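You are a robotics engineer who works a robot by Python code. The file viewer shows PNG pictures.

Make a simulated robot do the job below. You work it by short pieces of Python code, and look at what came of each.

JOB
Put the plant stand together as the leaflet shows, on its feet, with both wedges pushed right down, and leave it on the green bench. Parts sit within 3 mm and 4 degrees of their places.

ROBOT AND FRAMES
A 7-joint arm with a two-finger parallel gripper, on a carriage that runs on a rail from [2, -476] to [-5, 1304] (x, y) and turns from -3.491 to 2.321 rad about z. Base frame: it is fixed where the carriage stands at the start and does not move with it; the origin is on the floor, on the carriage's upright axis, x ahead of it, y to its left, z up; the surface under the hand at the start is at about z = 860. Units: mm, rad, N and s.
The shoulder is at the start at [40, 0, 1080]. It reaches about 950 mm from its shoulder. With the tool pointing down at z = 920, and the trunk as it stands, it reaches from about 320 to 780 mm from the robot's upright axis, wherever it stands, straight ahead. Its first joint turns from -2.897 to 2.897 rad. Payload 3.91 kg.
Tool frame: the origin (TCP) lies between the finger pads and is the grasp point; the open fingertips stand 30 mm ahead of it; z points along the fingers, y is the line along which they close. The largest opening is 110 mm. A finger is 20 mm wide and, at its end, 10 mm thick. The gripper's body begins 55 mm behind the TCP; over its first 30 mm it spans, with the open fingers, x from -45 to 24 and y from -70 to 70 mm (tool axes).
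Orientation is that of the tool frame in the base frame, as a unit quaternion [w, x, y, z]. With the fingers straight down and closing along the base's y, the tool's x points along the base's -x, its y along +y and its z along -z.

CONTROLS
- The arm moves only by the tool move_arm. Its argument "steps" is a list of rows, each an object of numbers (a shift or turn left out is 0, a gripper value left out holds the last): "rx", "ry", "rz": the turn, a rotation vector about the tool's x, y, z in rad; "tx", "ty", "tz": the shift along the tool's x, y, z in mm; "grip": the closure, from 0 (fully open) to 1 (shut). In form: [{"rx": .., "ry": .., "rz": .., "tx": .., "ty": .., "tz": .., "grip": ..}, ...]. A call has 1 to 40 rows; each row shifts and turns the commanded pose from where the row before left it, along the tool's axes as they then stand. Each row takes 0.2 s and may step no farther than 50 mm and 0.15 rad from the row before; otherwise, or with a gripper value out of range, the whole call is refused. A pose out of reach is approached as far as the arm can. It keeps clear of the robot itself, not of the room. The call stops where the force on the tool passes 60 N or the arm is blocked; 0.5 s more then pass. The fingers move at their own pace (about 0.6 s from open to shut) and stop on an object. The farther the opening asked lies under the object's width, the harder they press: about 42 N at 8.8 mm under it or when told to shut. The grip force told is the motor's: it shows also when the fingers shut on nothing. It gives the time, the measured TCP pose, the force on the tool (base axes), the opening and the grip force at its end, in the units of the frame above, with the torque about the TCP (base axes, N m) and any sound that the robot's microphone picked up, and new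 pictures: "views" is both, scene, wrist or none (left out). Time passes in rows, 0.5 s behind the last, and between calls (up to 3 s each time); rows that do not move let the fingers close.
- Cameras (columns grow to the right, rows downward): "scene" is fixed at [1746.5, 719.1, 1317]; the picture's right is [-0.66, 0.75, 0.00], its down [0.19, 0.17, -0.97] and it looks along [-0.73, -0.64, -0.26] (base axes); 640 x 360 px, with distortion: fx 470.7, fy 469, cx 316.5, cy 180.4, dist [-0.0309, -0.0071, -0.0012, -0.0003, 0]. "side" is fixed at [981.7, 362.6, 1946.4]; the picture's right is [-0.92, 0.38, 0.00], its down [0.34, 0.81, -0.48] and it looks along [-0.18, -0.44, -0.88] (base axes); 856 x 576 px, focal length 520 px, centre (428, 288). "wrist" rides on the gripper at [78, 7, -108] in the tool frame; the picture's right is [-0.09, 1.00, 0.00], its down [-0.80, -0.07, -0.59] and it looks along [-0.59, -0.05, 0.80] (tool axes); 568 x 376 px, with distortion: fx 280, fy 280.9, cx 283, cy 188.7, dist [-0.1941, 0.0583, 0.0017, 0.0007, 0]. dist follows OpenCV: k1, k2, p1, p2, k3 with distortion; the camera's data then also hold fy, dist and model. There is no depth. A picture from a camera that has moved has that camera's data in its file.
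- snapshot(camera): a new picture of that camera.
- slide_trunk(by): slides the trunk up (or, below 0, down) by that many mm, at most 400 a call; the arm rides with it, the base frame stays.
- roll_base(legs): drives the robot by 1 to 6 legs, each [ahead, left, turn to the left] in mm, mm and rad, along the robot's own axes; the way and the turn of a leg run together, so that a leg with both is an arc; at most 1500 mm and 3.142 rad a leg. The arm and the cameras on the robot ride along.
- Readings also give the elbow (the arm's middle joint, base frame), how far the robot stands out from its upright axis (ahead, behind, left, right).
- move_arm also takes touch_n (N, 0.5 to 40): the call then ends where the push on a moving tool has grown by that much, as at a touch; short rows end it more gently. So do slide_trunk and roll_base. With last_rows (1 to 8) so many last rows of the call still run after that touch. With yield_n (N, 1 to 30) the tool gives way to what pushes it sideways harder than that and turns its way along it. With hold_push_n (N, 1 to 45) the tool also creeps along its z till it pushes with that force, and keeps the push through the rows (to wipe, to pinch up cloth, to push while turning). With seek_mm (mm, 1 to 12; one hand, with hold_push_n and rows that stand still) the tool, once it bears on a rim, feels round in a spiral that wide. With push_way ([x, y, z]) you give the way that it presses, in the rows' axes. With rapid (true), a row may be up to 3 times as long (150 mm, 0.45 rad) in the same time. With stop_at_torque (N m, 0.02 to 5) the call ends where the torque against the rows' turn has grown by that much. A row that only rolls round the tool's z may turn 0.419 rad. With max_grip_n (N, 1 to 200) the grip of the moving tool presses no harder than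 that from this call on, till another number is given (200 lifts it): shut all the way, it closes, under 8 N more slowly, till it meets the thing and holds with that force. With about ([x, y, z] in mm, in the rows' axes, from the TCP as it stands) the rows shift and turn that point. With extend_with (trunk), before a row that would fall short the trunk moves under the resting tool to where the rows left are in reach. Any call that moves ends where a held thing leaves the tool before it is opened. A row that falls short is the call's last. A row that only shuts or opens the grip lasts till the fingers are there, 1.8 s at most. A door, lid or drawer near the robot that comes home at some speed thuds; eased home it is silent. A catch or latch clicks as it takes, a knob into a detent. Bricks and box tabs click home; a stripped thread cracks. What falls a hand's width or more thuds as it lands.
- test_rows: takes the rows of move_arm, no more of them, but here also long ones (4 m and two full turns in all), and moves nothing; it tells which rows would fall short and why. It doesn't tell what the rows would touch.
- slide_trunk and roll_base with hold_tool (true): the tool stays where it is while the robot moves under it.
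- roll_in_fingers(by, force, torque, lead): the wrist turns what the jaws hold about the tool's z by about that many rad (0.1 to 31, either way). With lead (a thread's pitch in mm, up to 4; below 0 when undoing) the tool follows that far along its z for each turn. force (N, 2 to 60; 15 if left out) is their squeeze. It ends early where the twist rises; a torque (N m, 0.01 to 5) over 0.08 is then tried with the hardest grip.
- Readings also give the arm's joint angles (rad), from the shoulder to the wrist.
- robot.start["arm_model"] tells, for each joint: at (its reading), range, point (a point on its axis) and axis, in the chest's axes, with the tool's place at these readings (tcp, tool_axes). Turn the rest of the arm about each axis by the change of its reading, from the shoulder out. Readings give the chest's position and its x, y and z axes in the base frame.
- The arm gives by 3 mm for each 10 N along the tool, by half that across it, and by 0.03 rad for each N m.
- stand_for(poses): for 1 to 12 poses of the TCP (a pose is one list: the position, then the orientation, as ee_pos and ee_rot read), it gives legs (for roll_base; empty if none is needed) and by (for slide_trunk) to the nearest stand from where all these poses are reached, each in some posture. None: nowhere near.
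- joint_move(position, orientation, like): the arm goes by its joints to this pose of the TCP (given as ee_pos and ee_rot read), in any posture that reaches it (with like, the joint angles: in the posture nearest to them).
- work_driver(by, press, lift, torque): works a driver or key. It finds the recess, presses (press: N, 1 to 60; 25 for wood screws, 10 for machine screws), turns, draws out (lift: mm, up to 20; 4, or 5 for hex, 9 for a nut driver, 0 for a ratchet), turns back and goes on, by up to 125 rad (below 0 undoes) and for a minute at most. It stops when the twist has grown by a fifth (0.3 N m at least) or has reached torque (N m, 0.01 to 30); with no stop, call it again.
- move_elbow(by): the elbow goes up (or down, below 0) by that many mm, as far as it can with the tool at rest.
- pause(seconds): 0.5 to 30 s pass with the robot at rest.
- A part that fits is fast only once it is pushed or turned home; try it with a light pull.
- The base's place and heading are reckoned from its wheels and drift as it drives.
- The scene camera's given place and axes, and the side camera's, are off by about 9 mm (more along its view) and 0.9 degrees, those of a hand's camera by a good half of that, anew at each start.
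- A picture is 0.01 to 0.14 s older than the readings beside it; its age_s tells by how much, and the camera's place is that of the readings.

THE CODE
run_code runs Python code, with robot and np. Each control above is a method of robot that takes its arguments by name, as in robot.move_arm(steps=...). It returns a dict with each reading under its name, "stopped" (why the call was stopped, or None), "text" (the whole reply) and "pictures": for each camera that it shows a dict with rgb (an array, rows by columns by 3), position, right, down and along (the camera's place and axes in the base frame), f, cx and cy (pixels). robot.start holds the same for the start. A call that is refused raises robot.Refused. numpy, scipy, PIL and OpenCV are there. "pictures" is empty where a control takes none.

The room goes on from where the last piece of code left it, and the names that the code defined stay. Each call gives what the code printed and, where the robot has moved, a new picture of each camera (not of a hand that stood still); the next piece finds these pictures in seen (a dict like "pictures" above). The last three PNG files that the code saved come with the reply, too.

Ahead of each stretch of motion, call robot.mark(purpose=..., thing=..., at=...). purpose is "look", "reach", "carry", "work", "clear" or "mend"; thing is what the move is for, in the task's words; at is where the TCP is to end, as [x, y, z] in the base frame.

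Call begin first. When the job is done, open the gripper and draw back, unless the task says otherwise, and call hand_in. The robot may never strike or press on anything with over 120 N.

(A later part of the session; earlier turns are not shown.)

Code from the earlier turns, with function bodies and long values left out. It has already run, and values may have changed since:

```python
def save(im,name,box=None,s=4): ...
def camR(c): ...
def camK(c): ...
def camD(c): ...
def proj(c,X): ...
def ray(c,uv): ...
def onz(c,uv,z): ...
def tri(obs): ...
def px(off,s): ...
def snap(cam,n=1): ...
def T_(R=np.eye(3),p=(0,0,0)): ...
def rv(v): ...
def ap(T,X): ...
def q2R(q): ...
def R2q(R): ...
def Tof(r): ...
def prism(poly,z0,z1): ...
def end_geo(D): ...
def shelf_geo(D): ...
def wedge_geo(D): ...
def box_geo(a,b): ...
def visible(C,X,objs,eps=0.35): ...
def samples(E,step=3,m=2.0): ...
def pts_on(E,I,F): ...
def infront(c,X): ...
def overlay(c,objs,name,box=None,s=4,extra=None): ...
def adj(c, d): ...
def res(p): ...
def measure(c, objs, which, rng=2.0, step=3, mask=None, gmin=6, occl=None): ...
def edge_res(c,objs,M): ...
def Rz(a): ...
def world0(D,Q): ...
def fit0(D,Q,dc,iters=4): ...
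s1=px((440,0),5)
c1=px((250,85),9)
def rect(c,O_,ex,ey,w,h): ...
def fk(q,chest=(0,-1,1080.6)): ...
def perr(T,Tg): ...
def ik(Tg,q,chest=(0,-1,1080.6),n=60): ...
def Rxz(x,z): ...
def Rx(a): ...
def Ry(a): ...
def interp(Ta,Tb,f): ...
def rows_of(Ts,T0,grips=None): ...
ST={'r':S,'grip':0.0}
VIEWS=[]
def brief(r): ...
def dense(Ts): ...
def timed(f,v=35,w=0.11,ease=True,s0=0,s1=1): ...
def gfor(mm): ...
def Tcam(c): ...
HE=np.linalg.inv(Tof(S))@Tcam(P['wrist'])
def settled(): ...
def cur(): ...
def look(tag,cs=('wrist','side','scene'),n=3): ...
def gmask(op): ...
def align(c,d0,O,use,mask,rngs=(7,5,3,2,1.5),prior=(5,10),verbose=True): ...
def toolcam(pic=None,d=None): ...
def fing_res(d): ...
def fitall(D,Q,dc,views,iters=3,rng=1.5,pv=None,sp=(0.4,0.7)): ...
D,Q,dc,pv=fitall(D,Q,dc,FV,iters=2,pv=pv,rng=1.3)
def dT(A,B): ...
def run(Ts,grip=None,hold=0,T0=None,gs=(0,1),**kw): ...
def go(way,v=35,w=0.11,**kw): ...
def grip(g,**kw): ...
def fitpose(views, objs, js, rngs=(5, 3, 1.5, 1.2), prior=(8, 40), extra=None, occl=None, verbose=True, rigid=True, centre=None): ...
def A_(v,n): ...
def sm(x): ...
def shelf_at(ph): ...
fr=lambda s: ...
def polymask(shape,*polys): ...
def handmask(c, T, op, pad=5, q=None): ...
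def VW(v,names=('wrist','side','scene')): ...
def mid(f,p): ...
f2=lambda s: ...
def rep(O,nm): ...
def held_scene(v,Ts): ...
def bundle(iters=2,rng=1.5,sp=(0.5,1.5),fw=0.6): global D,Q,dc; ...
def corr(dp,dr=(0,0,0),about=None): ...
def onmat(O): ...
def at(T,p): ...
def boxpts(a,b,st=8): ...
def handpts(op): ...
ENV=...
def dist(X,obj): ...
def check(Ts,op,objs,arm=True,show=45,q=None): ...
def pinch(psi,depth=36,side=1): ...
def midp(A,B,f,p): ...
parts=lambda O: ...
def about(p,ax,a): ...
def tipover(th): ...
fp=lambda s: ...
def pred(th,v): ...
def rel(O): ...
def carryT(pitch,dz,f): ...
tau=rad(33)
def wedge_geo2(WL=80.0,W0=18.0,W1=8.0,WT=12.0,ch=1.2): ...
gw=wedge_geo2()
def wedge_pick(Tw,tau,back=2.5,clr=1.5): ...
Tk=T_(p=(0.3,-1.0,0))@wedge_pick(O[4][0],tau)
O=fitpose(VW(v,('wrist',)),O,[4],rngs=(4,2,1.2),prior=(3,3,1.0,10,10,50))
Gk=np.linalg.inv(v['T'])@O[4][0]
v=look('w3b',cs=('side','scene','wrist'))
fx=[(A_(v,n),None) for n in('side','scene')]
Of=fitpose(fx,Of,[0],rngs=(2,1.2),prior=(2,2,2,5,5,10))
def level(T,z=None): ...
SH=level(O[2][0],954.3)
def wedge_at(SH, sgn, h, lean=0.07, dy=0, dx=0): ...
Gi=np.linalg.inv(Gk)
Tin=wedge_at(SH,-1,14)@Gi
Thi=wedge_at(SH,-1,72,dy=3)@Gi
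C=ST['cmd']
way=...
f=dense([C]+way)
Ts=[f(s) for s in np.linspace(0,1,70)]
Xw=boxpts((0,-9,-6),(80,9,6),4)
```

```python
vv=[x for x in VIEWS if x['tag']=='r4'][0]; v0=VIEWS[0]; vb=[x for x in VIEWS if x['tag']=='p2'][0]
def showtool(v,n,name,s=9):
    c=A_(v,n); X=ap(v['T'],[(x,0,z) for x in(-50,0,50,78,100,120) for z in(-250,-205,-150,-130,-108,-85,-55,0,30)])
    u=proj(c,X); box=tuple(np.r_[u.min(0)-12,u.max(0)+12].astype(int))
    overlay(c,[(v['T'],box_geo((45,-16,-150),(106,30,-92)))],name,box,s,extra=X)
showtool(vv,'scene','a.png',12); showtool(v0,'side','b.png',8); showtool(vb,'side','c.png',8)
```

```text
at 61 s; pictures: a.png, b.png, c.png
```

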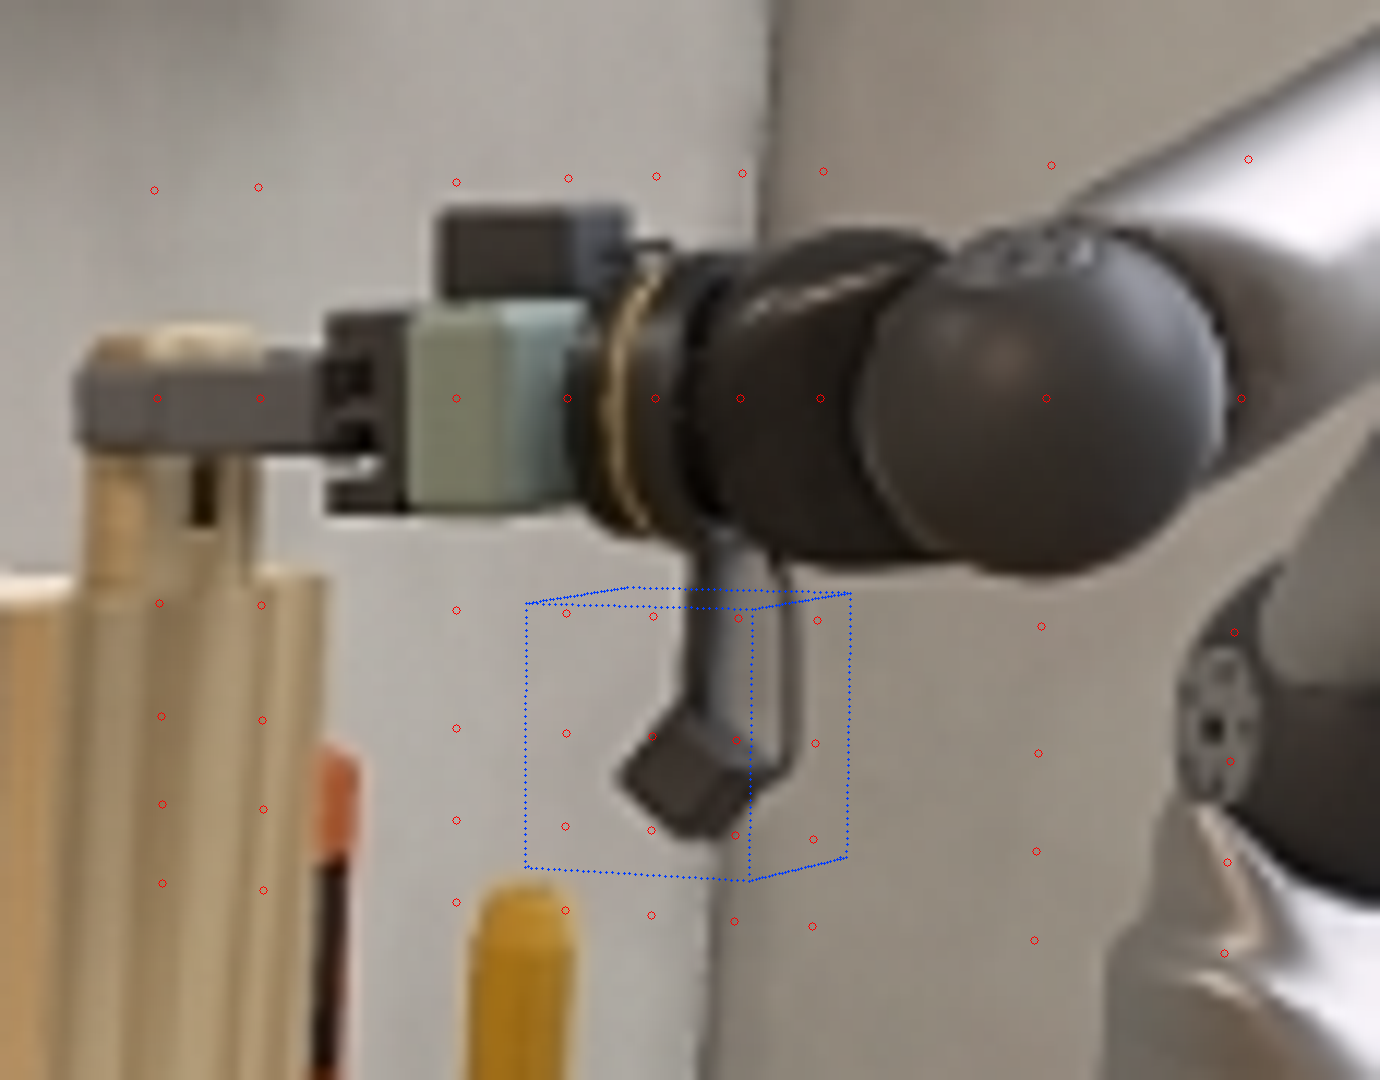

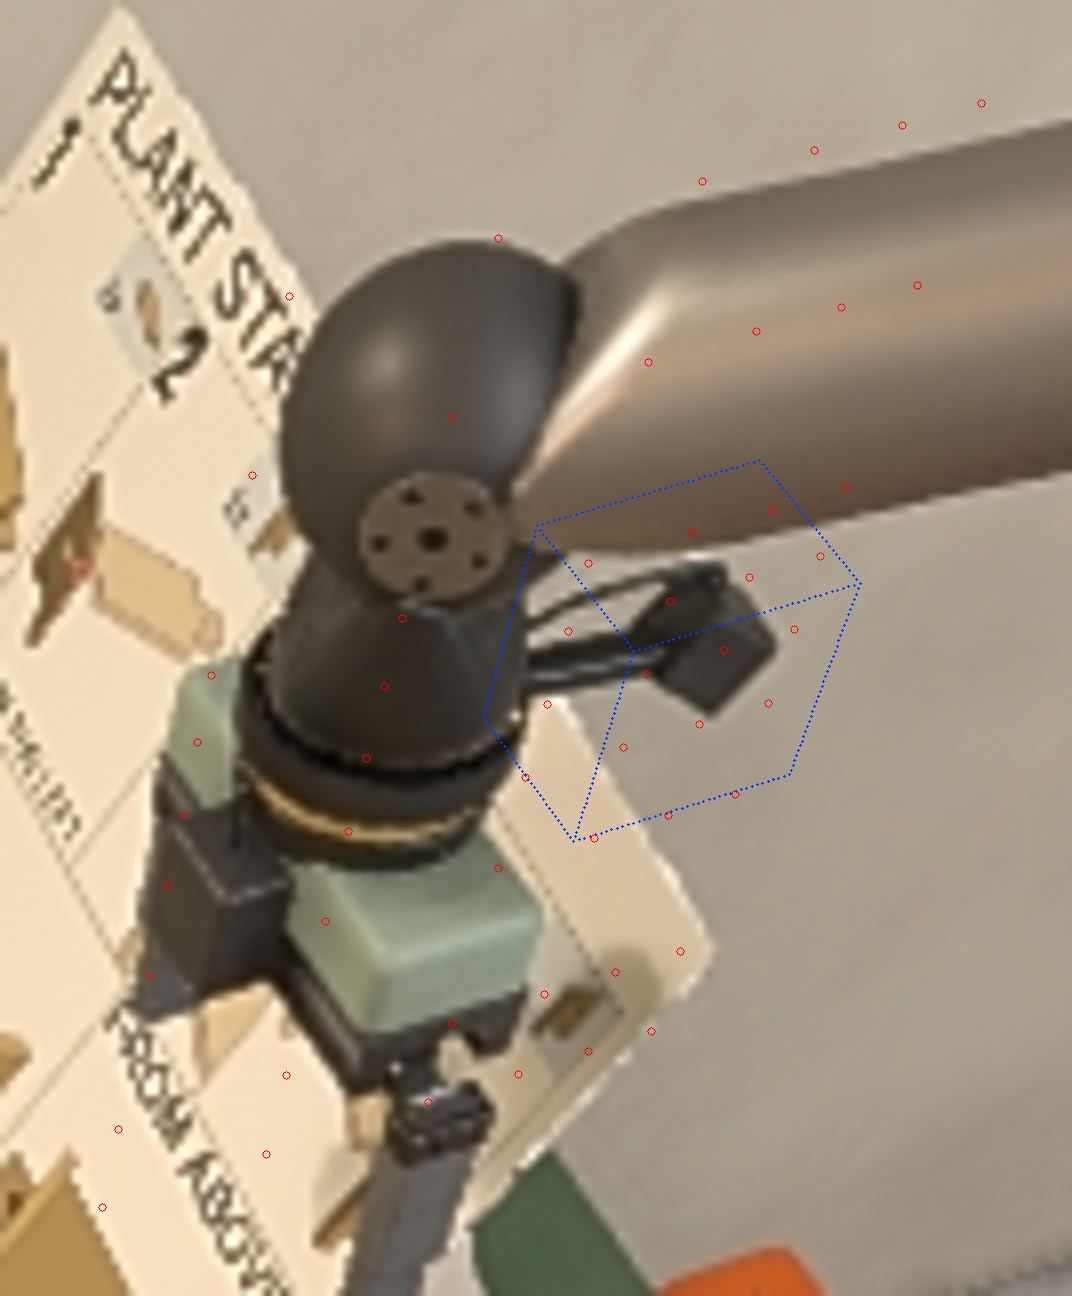

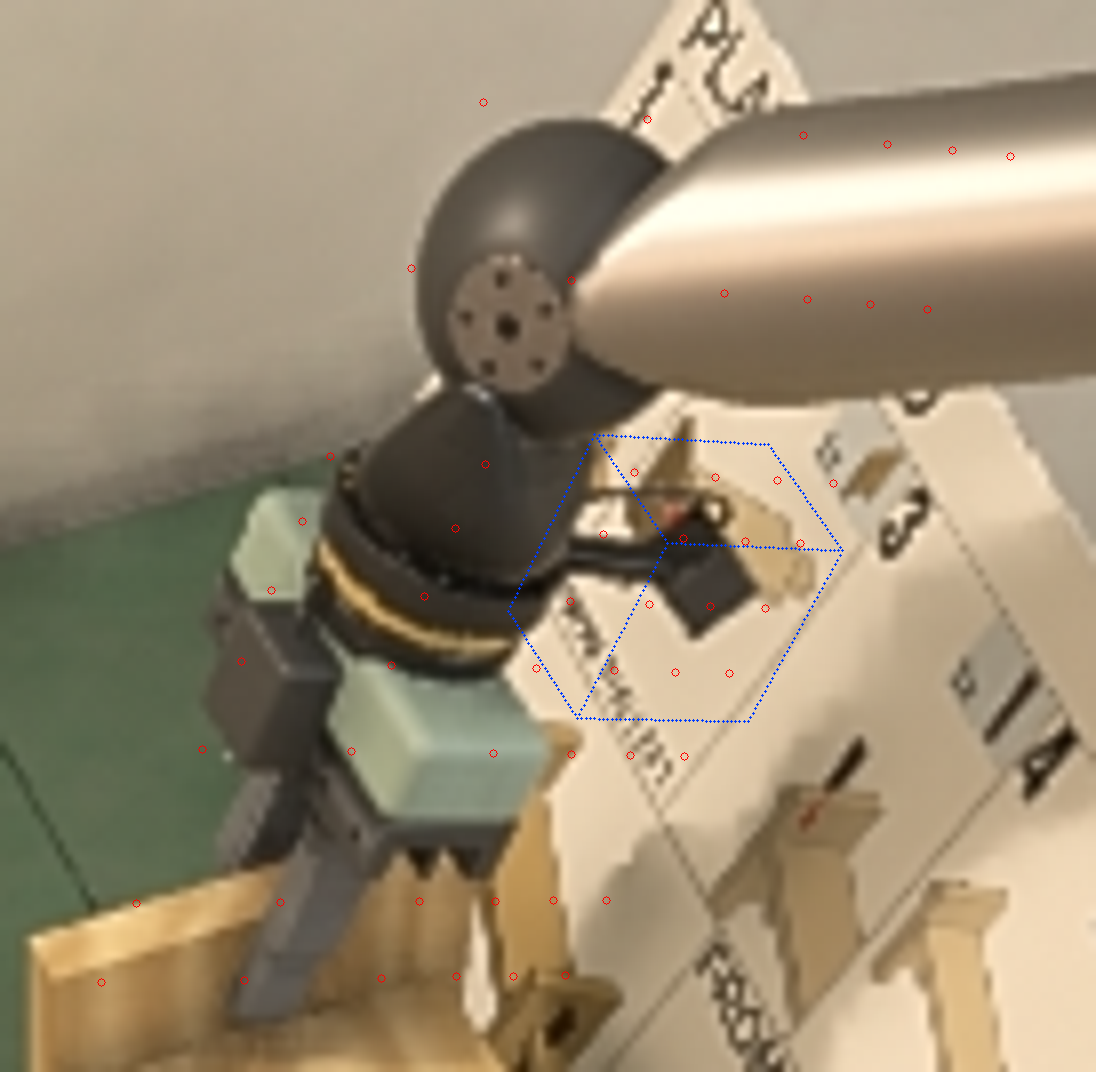

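```python
def ring(r,z): a=np.linspace(0,2*np.pi,16,endpoint=False); return np.c_[r*np.cos(a),r*np.sin(a),np.full(16,z)]
def handpts(op):
    F=np.vstack([boxpts((-10,op/2,10),(10,op/2+11,30),4),boxpts((-10,op/2,-55),(10,op/2+18,10),6)])
    cam=np.vstack([ap(HE,boxpts((-13,-13,-25),(13,13,2),6)),boxpts((35,0,-143),(90,14,-118))])
    return {'fingers':np.vstack([F,F*[1,-1,1]]),'body':np.vstack([boxpts((-25,-70,-100),(25,70,-55)),boxpts((-46,-22,-92),(0,22,-55))]+[ring(41,z) for z in range(-205,-95,15)]),'cam':cam}
def check(Ts,op,objs,arm=True,show=45,q=None):
    ops=np.broadcast_to(op,len(Ts)); best={}; q=np.array(ST['r']['joint angles'] if q is None else q); ch=ST['r']['chest position']; far=0
    for k,(T,o_) in enumerate(zip(Ts,ops)):
        H={n:(ap(T,X),0) for n,X in handpts(o_).items()}
        if arm:
            q,e=ik(T,q,ch,n=8); ps=fk(q,ch)[1]; far=max(far,np.linalg.norm(ap(T,[0,0,-205])[0]-ps[1]))
            H['upper']=(np.linspace(ps[1],ps[3],20),52); H['fore']=(np.linspace(ps[3],ps[5],20),44)
        for n,(X,r_) in H.items():
            for m,ob in objs.items():
                d=dist(X,ob)-r_
                if d<best.get((n,m),(1e9,))[0]: best[(n,m)]=(round(d,1),k)
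    print({f'{a}-{b}':(float(v[0]),v[1]) for (a,b),v in best.items() if v[0]<show},'of',len(Ts),'reach',round(far),'q',q); return q
qq=check(Ts[30:],17,{**ENV,**parts(O[:4])},show=70)
check([wedge_at(SH,-1,h)@Gi for h in(0,-12)],17,{**ENV,**parts(O[:4])},show=70,q=qq)
robot.mark(purpose='carry',thing='first wedge',at=[566,-507,1038])
f=dense([C]+way[:-1])
r=run(timed(f,v=42,w=0.11))
v=look('w4')
O[4]=(v['T']@Gk,gw)
overlay(A_(v,'wrist'),O,'a.png',(130,0,480,240),4)
```

```text
{'fingers-B': (30.7, 39), 'body-leaflet': (54.5, 39), 'body-B': (66.5, 39), 'cam-leaflet': (40.7, 39), 'fore-leaflet': (35.8, 39)} of 40 reach 587 q [ 1.21  0.7   0.54  1.59  0.62 -0.02 -0.93]
{'fingers-B': (4.8, 1), 'fingers-shelf': (48.8, 1), 'body-leaflet': (42.1, 1), 'body-B': (41.9, 1), 'cam-leaflet': (28.3, 1), 'fore-leaflet': (15.3, 1)} of 2 reach 571 q [ 1.24  0.75  0.6   1.6   0.52 -0.08 -0.88]
t 66.5 pos [ 562.8 -509.7 1122.4] x [-0.421, 0.36, -0.833] z [0.711, -0.439, -0.549] F [0.2, -0.5, -0.6] M [0.02, 0.03, 0.01] open 16.5 42.0 
  q [1.155, 0.599, 0.457, 1.539, 0.344, 0.103, -0.583] elbow [156.0, -213.0, 1377.1] chest [0.6, 0.8, 1080.0] stopped None
  | joints allow a turn about the tool's z of: [4.363, -3.84]
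  rows 23 settled [ 563.51 -510.29 1122.41] minus target [-1.11 -0.6   0.62 -1.33  0.51  1.41]
at 66 s; pictures: scene, wrist, side, a.png
```

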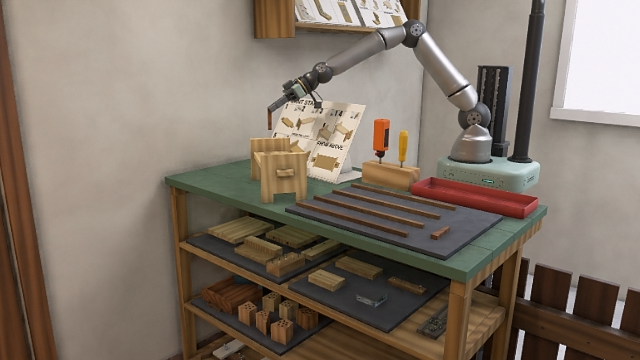

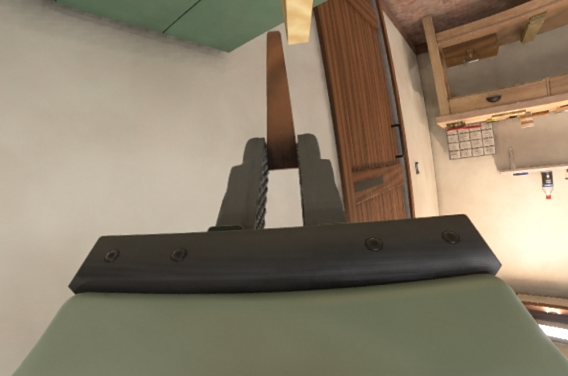

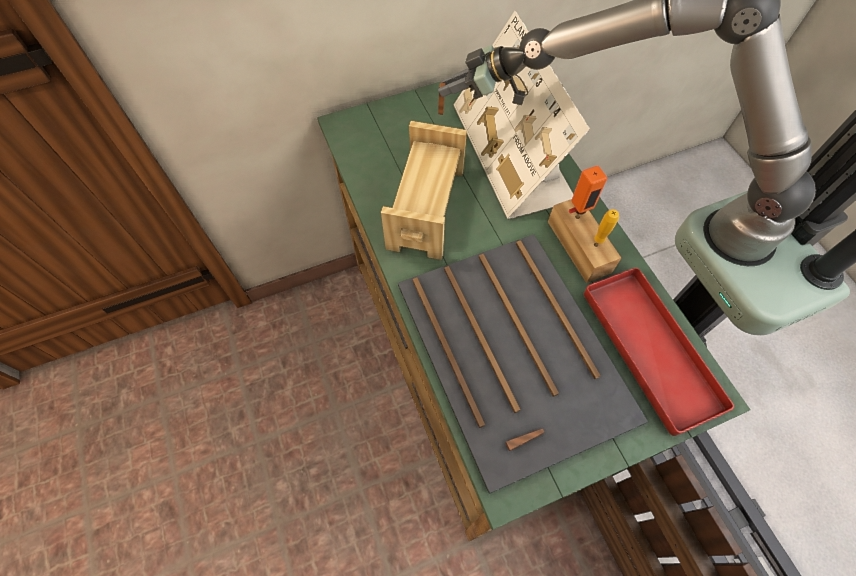

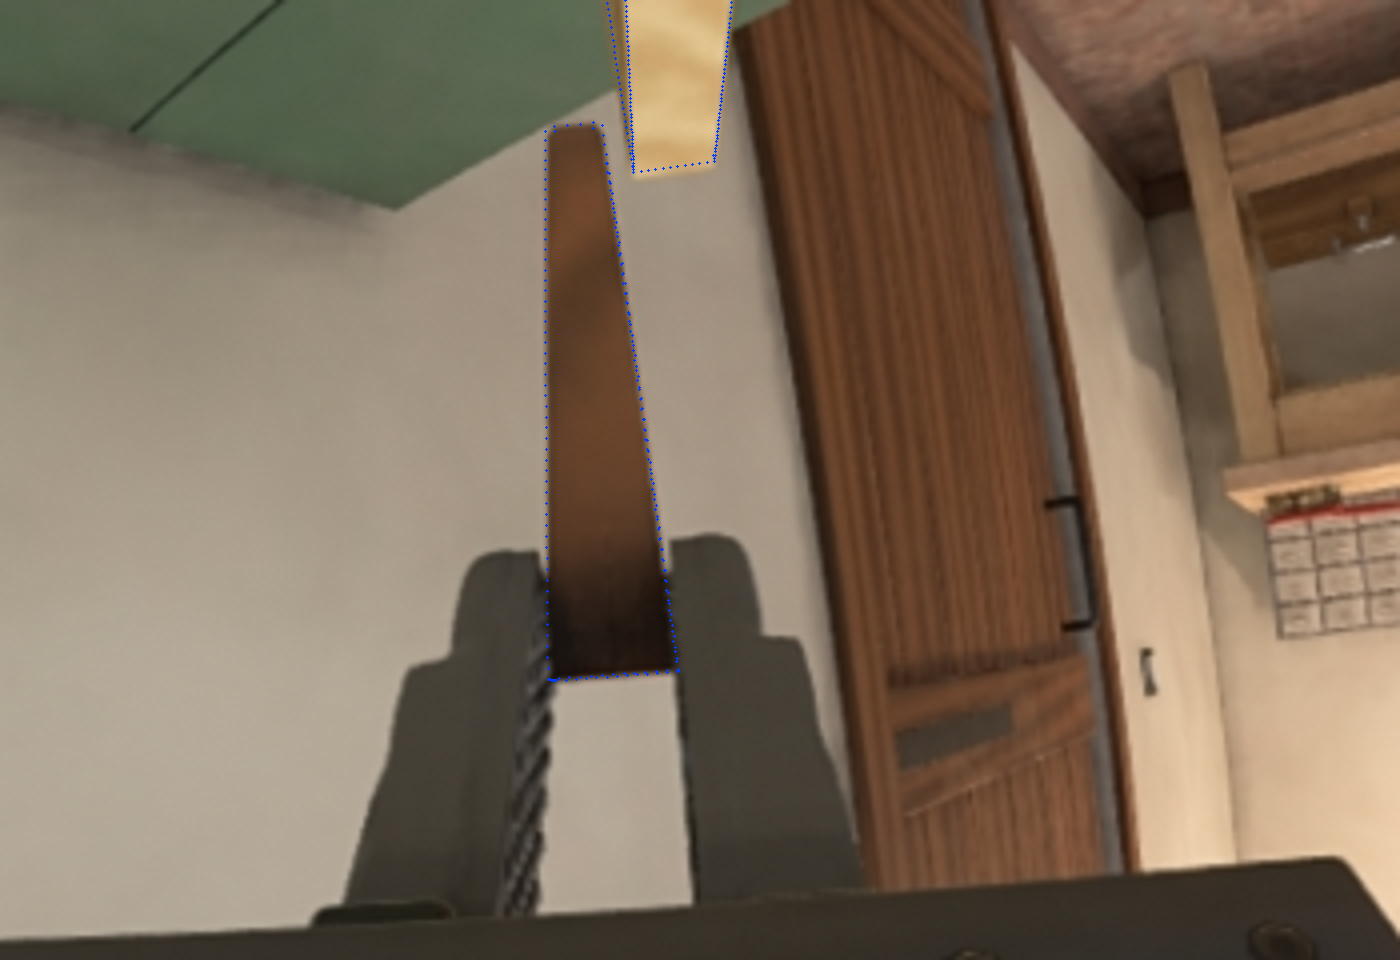

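```python
Cs=A_(v,'side'); Cc=A_(v,'scene')
L_={n:tri([(Cs,a_),(Cc,b_)])[0] for n,a_,b_ in [('BL',s1(70,522),c1(100,707)),('BR',s1(342,1090),c1(778,888)),('TL',s1(375,55),c1(342,103)),('TR',s1(746,645),c1(1045,180))]}; print(L_)
BL,BR,TL=L_['BL'],L_['BR'],L_['TL']; ex=(BR-BL)/np.linalg.norm(BR-BL); ey=(TL-BL)-ex*((TL-BL)@ex); Lf=np.linalg.norm(ey); ey/=Lf
ENV['leaflet']=(T_(np.c_[ex,ey,np.cross(ex,ey)],BL),box_geo((-2,0,-3),(np.linalg.norm(BR-BL)+2,Lf+1,1)))
check([wedge_at(SH,-1,h)@Gi for h in(60,40,20,8,0,-12)],17,{'leaflet':ENV['leaflet']},show=70)
r=go([wedge_at(SH,-1,40,dy=2.5)@Gi,wedge_at(SH,-1,8,dy=0.5)@Gi],v=18)
v=look('w5'); O[4]=(v['T']@Gk,gw)
check([v['T']],17,{'leaflet':ENV['leaflet']},show=70)
overlay(A_(v,'wrist'),O,'a.png',(190,0,370,110),8)
save(v['wrist']['rgb'],'b.png',(190,0,370,110),8)
```

```text
{'BL': array([ 461.07, -709.85,  859.64]), 'BR': array([ 494.32, -286.26,  862.06]), 'TL': array([ 318.94, -689.54, 1124.92]), 'TR': array([ 351.46, -271.89, 1125.5 ])}
{'body-leaflet': (43.8, 5), 'cam-leaflet': (30.2, 5), 'fore-leaflet': (19.7, 5)} of 6 reach 583 q [ 1.22  0.74  0.56  1.6   0.28 -0.07 -0.62]
t 67.8 pos [ 563.  -507.1 1057.2] x [-0.419, 0.36, -0.833] z [0.71, -0.441, -0.548] F [0.1, 0.0, -0.2] M [0.03, 0.02, -0.01] open 16.5 41.5 
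  q [1.21, 0.705, 0.546, 1.6, 0.304, -0.044, -0.623] elbow [156.7, -246.1, 1346.2] chest [0.5, 0.6, 1080.0] stopped None
  | joints allow a turn about the tool's z of: [5.76, -4.363]
  rows 5 settled [ 563.39 -507.04 1057.98] minus target [-2.65  0.59  0.19 -0.62  0.24 -0.05]
{'body-leaflet': (50.9, 0), 'cam-leaflet': (37.2, 0), 'fore-leaflet': (34.1, 0)} of 1 reach 570 q [ 1.21  0.7   0.54  1.6   0.29 -0.04 -0.61]
at 68 s; pictures: scene, wrist, side, a.png, b.png
```

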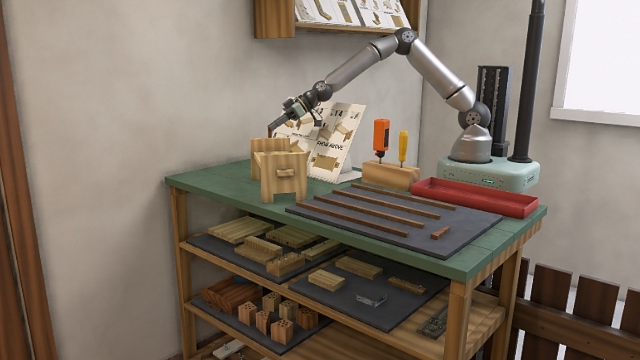

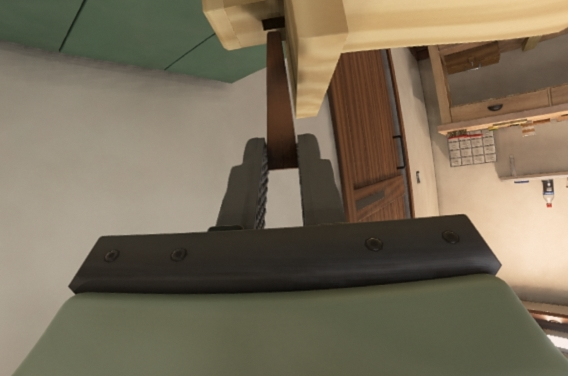

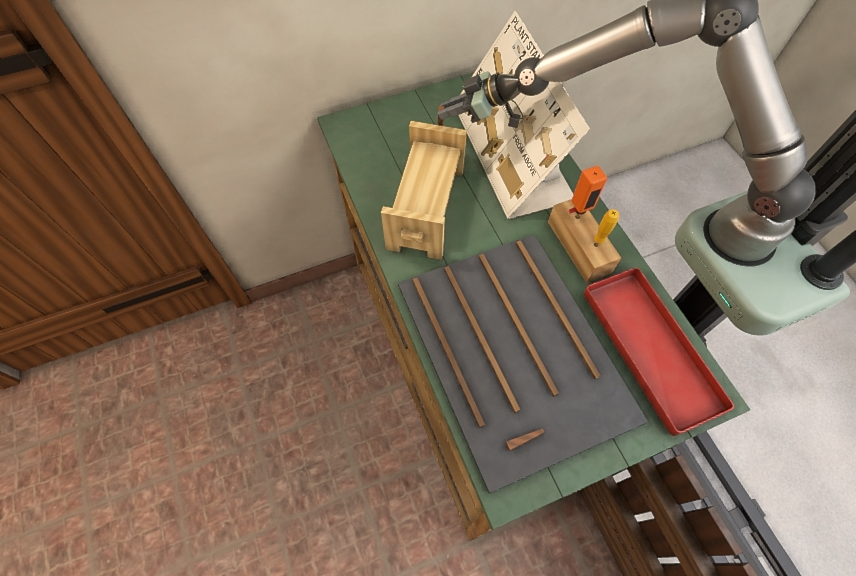

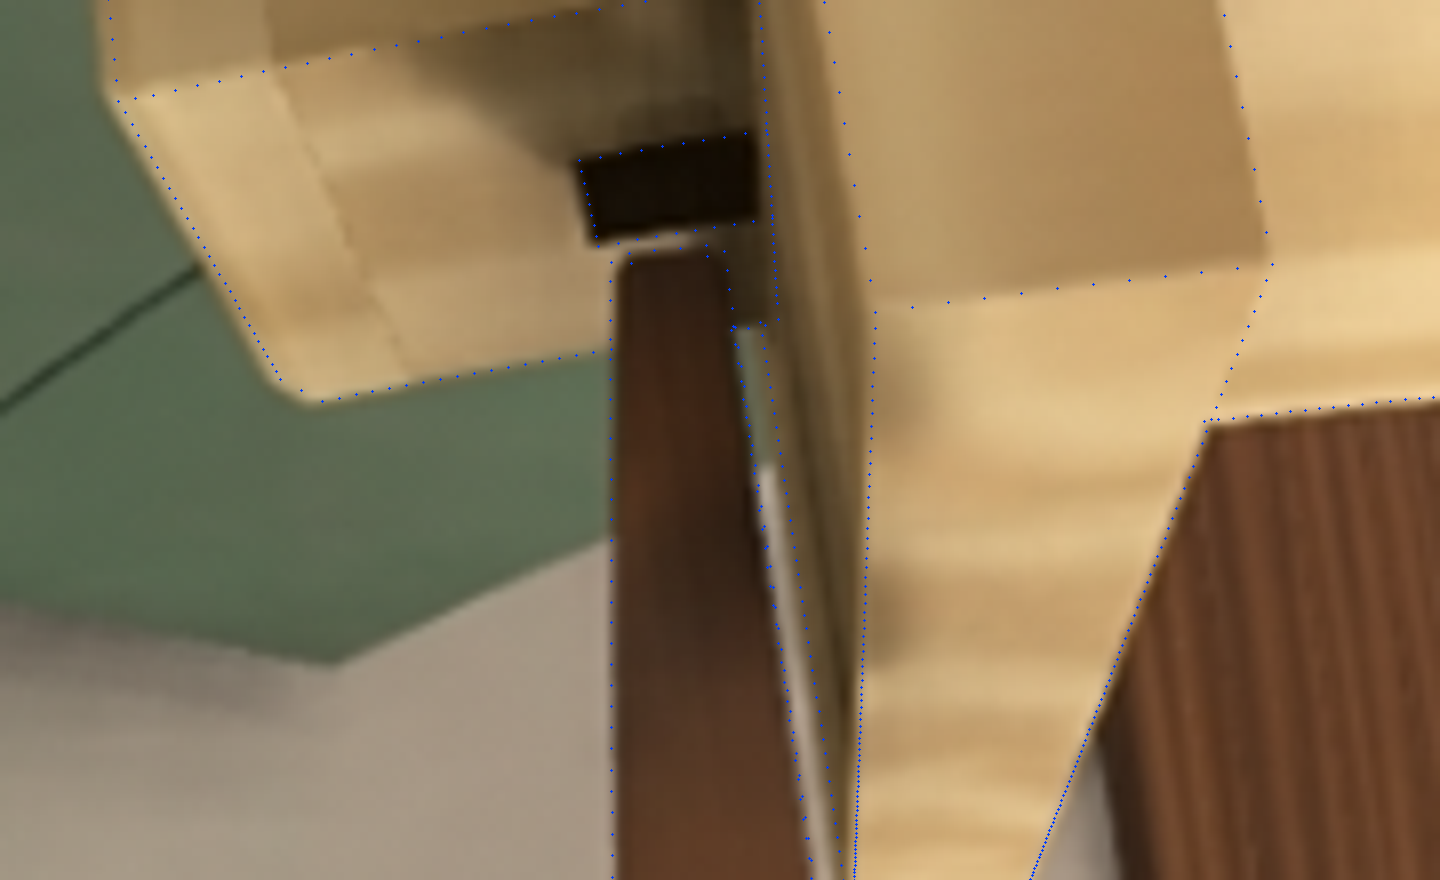

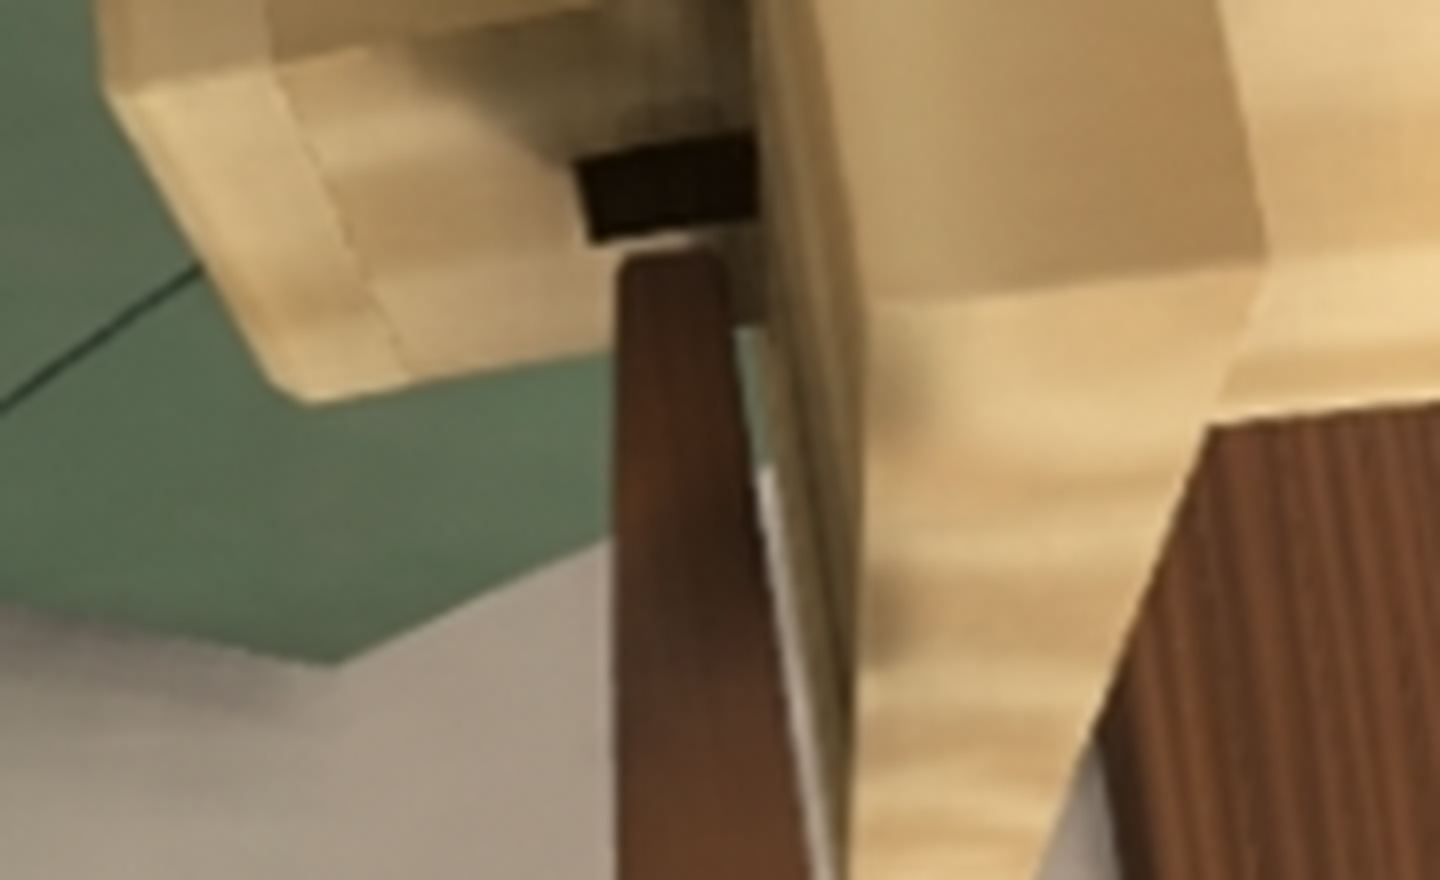

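```python
DN=dict(W=140,H=150,t=17.9,nw=70,nh=28,mw=50.8,mh=18.8,mu=94.3,SW=119.9,SL=220,st=17.9,tw=50,tl=62,tt=17.9,hw=13.1,h0=15.2,h1=32.1,cl=2.3,cw=2.3,ct=2.0)
ge=end_geo(DN); gs=shelf_geo(DN)
def end_on(SH,y): return SH@T_(Rx(np.pi/2),(0,y,-DN['mu']))
On=[(O[0][0],ge),(end_on(SH,-119.4),ge),(SH,gs),O[3],O[4]]
def tipin(O,j=4):
    T=np.linalg.inv(O[2][0])@O[j][0]; return ap(T,[[80,0,0],[0,0,0]]).ravel(),T[:3,0].round(3).tolist(),T[:3,2].round(3).tolist()
wv=[(A_(v,'wrist'),gmask(v['open']))]
O1=fitpose(wv,On,[1,2],rngs=(3,2,1.2),prior=(3,3,2,4,4,8),centre=ap(SH,[0,-135,9])[0]); print(tipin(O1))
O2=fitpose(wv,O1,[2],rngs=(2,1.2),prior=(3,3,2,4,4,8),centre=ap(SH,[0,-135,9])[0]); print(tipin(O2))
O2=fitpose(wv,O2,[4],rngs=(2,1.2),prior=(1,1,1,10,10,10)); print(tipin(O2))
# wedge against the end, seen by the fixed cameras
fx=[(A_(v,n),None) for n in('side','scene')]
Of=fitpose(fx,On,[1,2],rngs=(2,1.2),prior=(2,2,2,4,4,8),centre=ap(SH,[0,-135,9])[0]); print('arm wedge vs fixed stand',tipin(Of))
overlay(A_(v,'wrist'),O2,'a.png',(190,0,370,110),8)
overlay(A_(v,'side'),Of,'b.png',(400,90,480,160),14)
overlay(A_(v,'scene'),Of,'c.png',(245,110,305,160),18)
```

```text
fitpose [ -0.28  -0.4   -0.64   0.54   3.97 -10.07] n [226] rms 0.22 sd [0.15 0.1  0.08 0.74 0.55 0.5 ]
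(array([  -2.52, -136.13,   17.82,   -2.76, -141.82,   97.61]), [0.003, 0.071, -0.997], [-1.0, -0.01, -0.004])
fitpose [-0.5   0.37  0.24  1.91 -1.74  6.23] n [103] rms 0.12 sd [0.42 0.45 0.35 1.43 2.2  2.83]
(array([  -1.9 , -136.11,   17.58,   -2.15, -141.59,   97.39]), [0.003, 0.069, -0.998], [-1.0, -0.004, -0.003])
fitpose [ 0.12  0.08  0.04  0.23 -0.53 -0.12] n [21] rms 0.14 sd [0.72 0.56 0.56 6.49 7.46 9.98]
(array([  -1.83, -135.94,   17.62,   -2.1 , -141.46,   97.43]), [0.003, 0.069, -0.998], [-1.0, -0.004, -0.004])
fitpose [-0.12  0.27 -2.    2.51 -5.1   0.69] n [217, 94] rms 0.25 sd [0.19 0.24 0.27 1.86 2.67 1.43]
arm wedge vs fixed stand (array([  -2.22, -136.68,   19.2 ,   -2.01, -141.83,   99.03]), [-0.003, 0.064, -0.998], [-1.0, 0.001, 0.003])
at 68 s; pictures: a.png, b.png, c.png
```

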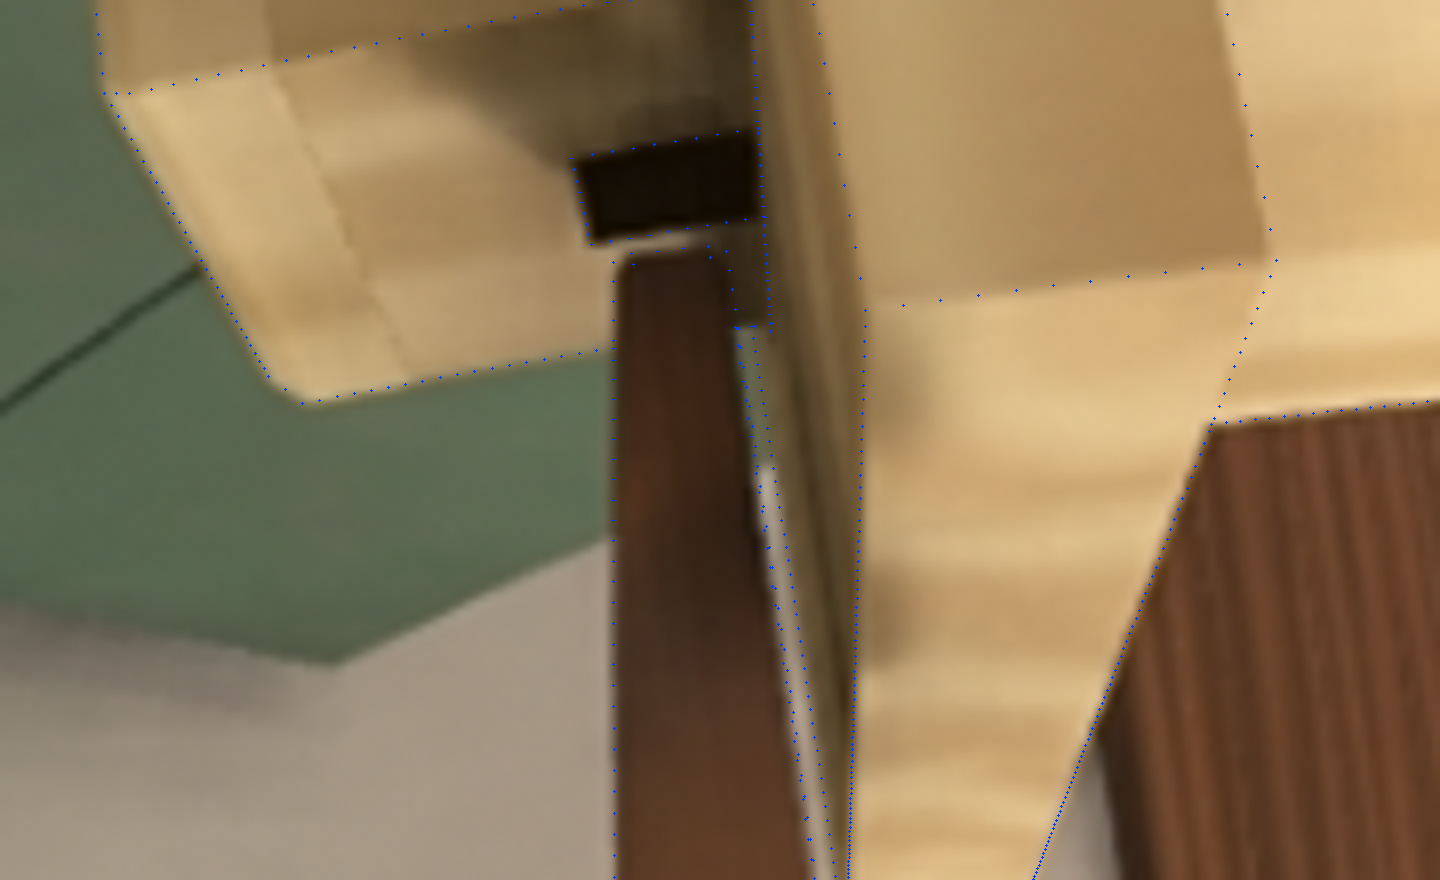

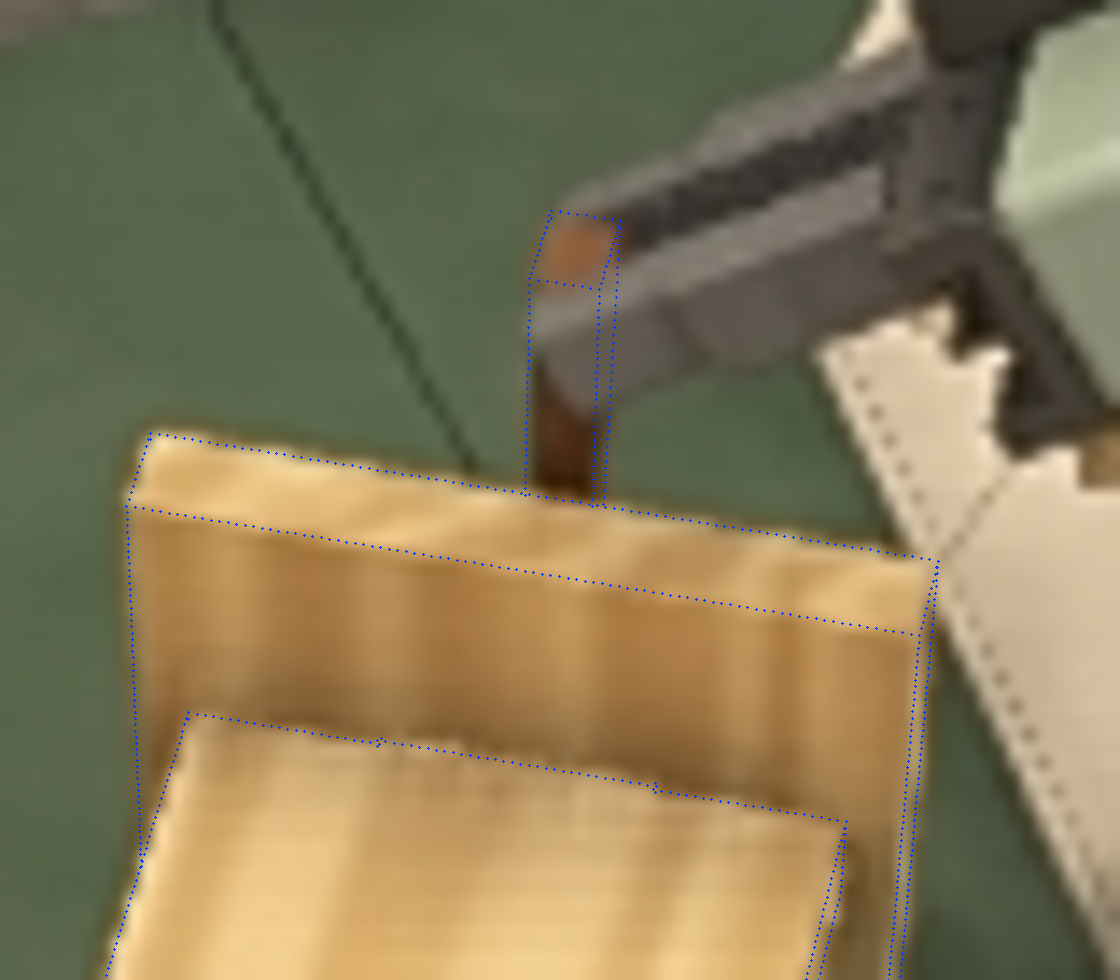

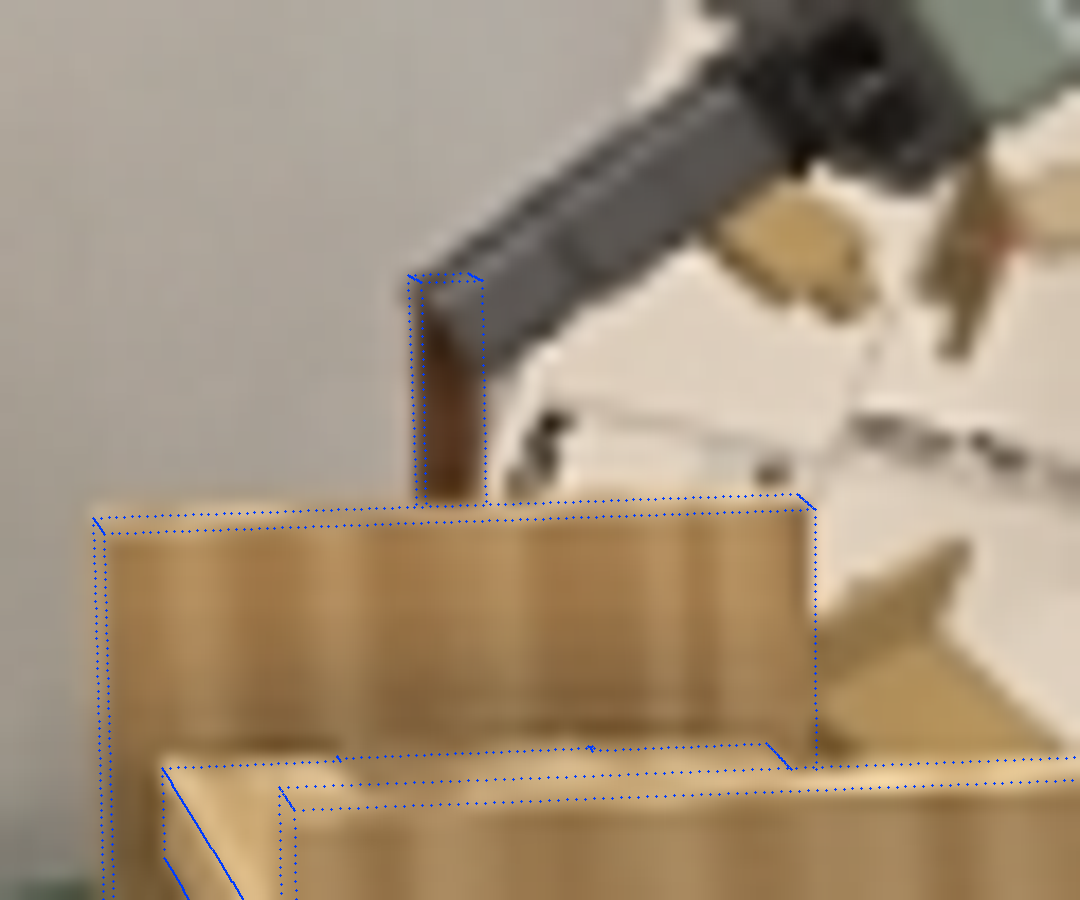

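```python
O=O1; O[2]=O2[2]; SHw=O2[2][0]; Gk=np.linalg.inv(v['T'])@O2[4][0]; Gi=np.linalg.inv(Gk)
r=go([corr(SH[:3,:3]@[2.0,0.5,-6.2])],v=4)
def meas_w(tag,sgn=-1,js=(1,2),j=4):
    global v,O
    v=look(tag,cs=('wrist',)); O[j]=(v['T']@Gk,gw); wv=[(A_(v,'wrist'),gmask(v['open']))]; cc=ap(O[2][0],[0,sgn*135,9])[0]
    O1=fitpose(wv,O,list(js),rngs=(3,2,1.2),prior=(3,3,2,4,4,8),centre=cc); print(tipin(O1,j))
    O2=fitpose(wv,O1,[2],rngs=(2,1.2),prior=(3,3,2,4,4,8),centre=cc); print(tipin(O2,j))
    overlay(A_(v,'wrist'),O2,'a.png',(190,0,370,110),7)
    return O2
O2=meas_w('w6')
```

```text
t 68.8 pos [ 566.  -508.9 1051.4] x [-0.421, 0.36, -0.833] z [0.711, -0.439, -0.549] F [0.1, 0.1, -0.4] M [-0.02, -0.02, -0.02] open 16.5 42.1 
  q [1.206, 0.719, 0.545, 1.595, 0.3, -0.049, -0.625] elbow [155.2, -248.1, 1346.5] chest [0.5, 0.7, 1080.0] stopped None
  | joints allow a turn about the tool's z of: [5.76, -4.363]
  rows 3 settled [ 566.05 -507.58 1052.63] minus target [-1.92  0.77  1.04 -0.07  2.16  0.56]
fitpose [ 0.8   0.15  0.21 -0.42  1.1   0.39] n [214] rms 0.2 sd [0.13 0.09 0.06 0.7  0.48 0.54]
(array([  -0.05, -135.49,   12.02,   -0.23, -141.04,   91.82]), [0.002, 0.069, -0.998], [-1.0, -0.004, -0.002])
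fitpose [-0.41  0.33  0.17  0.29 -0.24  0.3 ] n [102] rms 0.15 sd [0.44 0.47 0.35 1.81 2.02 3.82]
(array([   0.48, -135.53,   11.85,    0.3 , -141.05,   91.66]), [0.002, 0.069, -0.998], [-1.0, -0.004, -0.002])
at 69 s; pictures: scene, wrist, side, a.png
```

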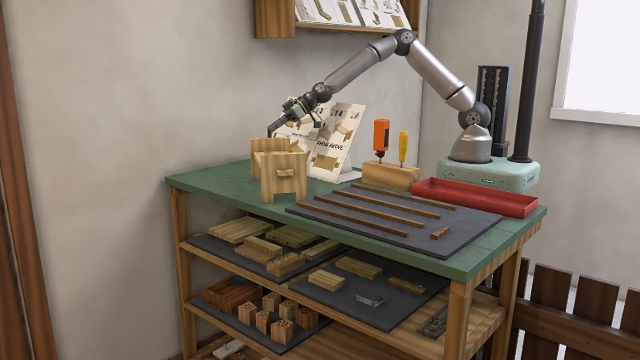

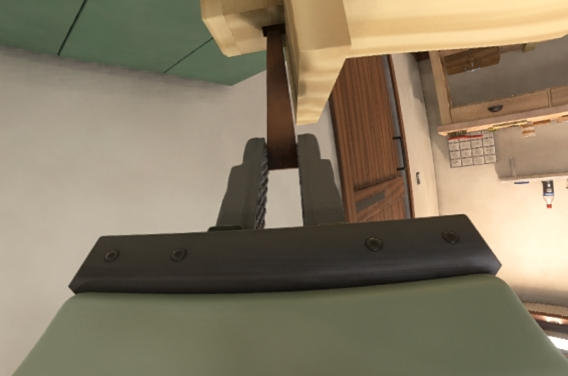

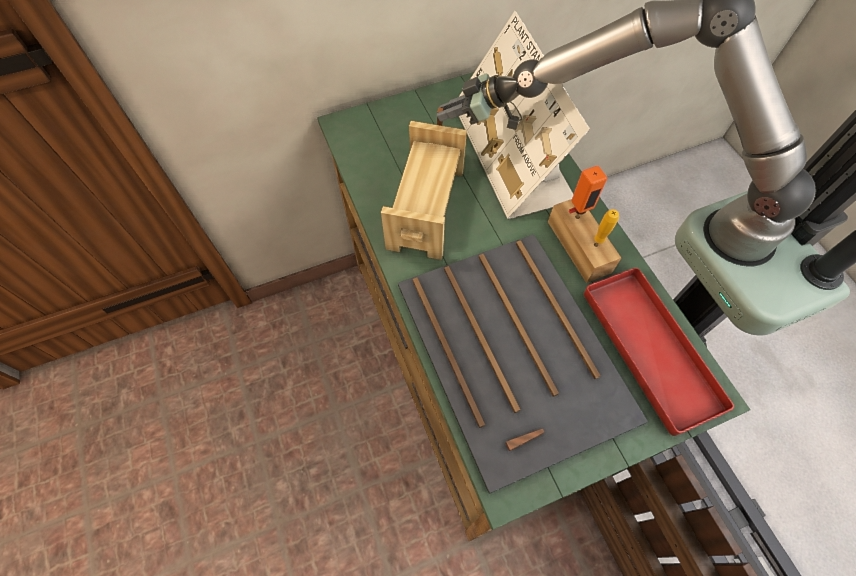

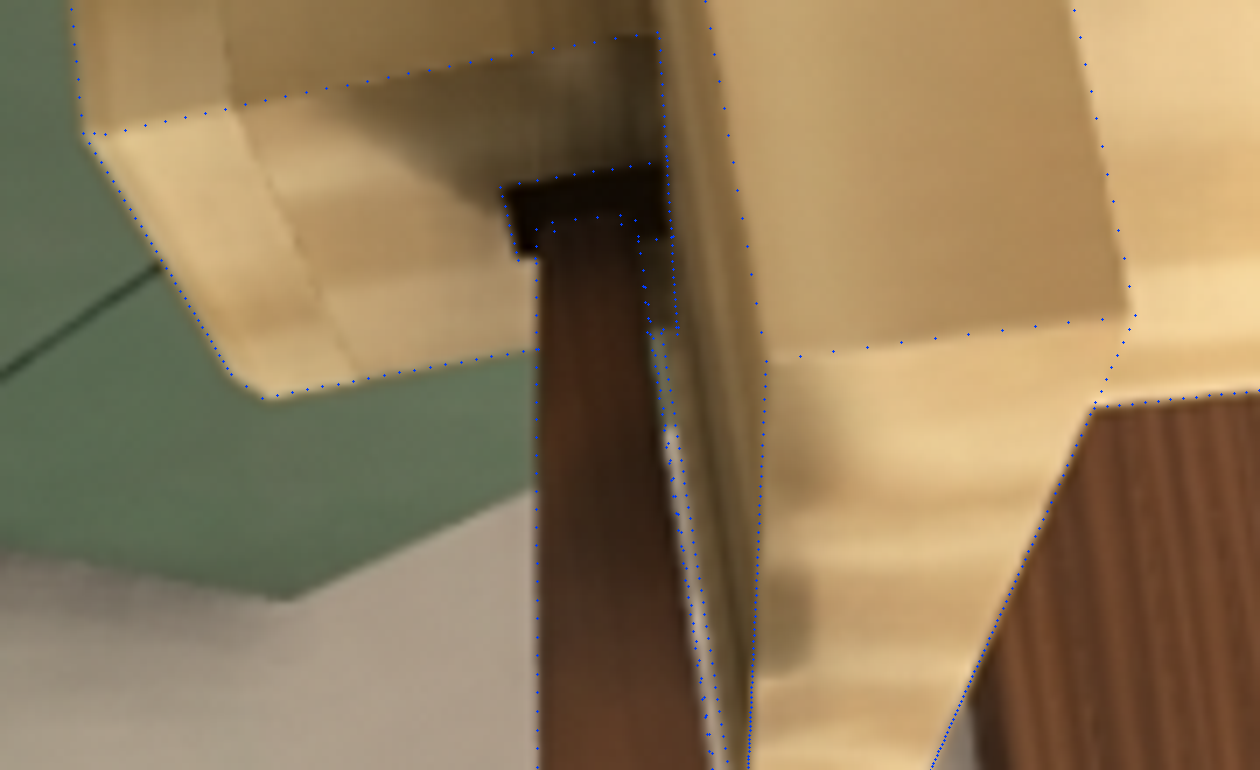

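```python
C=ST['cmd']
r=run([T_(p=SH[:3,:3]@[0,0.03*d,-d])@C for d in(2,4,6,9,12,15,17)],touch_n=4,hold=1)
O2=meas_w('w7')
```

```text
t 70.6 pos [ 566.2 -507.9 1035. ] x [-0.42, 0.36, -0.833] z [0.712, -0.439, -0.548] F [-0.1, 0.6, -0.4] M [-0.01, -0.03, 0.0] open 16.5 42.0 
  q [1.216, 0.752, 0.562, 1.602, 0.281, -0.086, -0.63] elbow [159.2, -257.5, 1334.1] chest [0.5, 0.7, 1080.0] stopped None
  | joints allow a turn about the tool's z of: [5.76, -5.585]
  rows 8 settled [ 567.34 -506.86 1034.48] minus target [-0.92  1.07 -0.11 -0.91  1.38  1.69]
fitpose [ 1.37  0.68 -0.13 -0.55  1.14  2.13] n [191] rms 0.18 sd [0.12 0.09 0.05 0.63 0.48 0.8 ]
(array([   0.58, -134.91,   -5.77,    0.32, -140.45,   74.04]), [0.003, 0.069, -0.998], [-1.0, -0.003, -0.004])
fitpose [ 0.62 -0.83 -0.58 -2.58 -4.47  2.12] n [112] rms 0.13 sd [0.47 0.55 0.35 1.86 2.3  4.17]
(array([  -0.47, -134.58,   -5.19,   -0.34, -140.09,   74.62]), [-0.002, 0.069, -0.998], [-1.0, -0.001, 0.002])
at 71 s; pictures: scene, wrist, side, a.png
```

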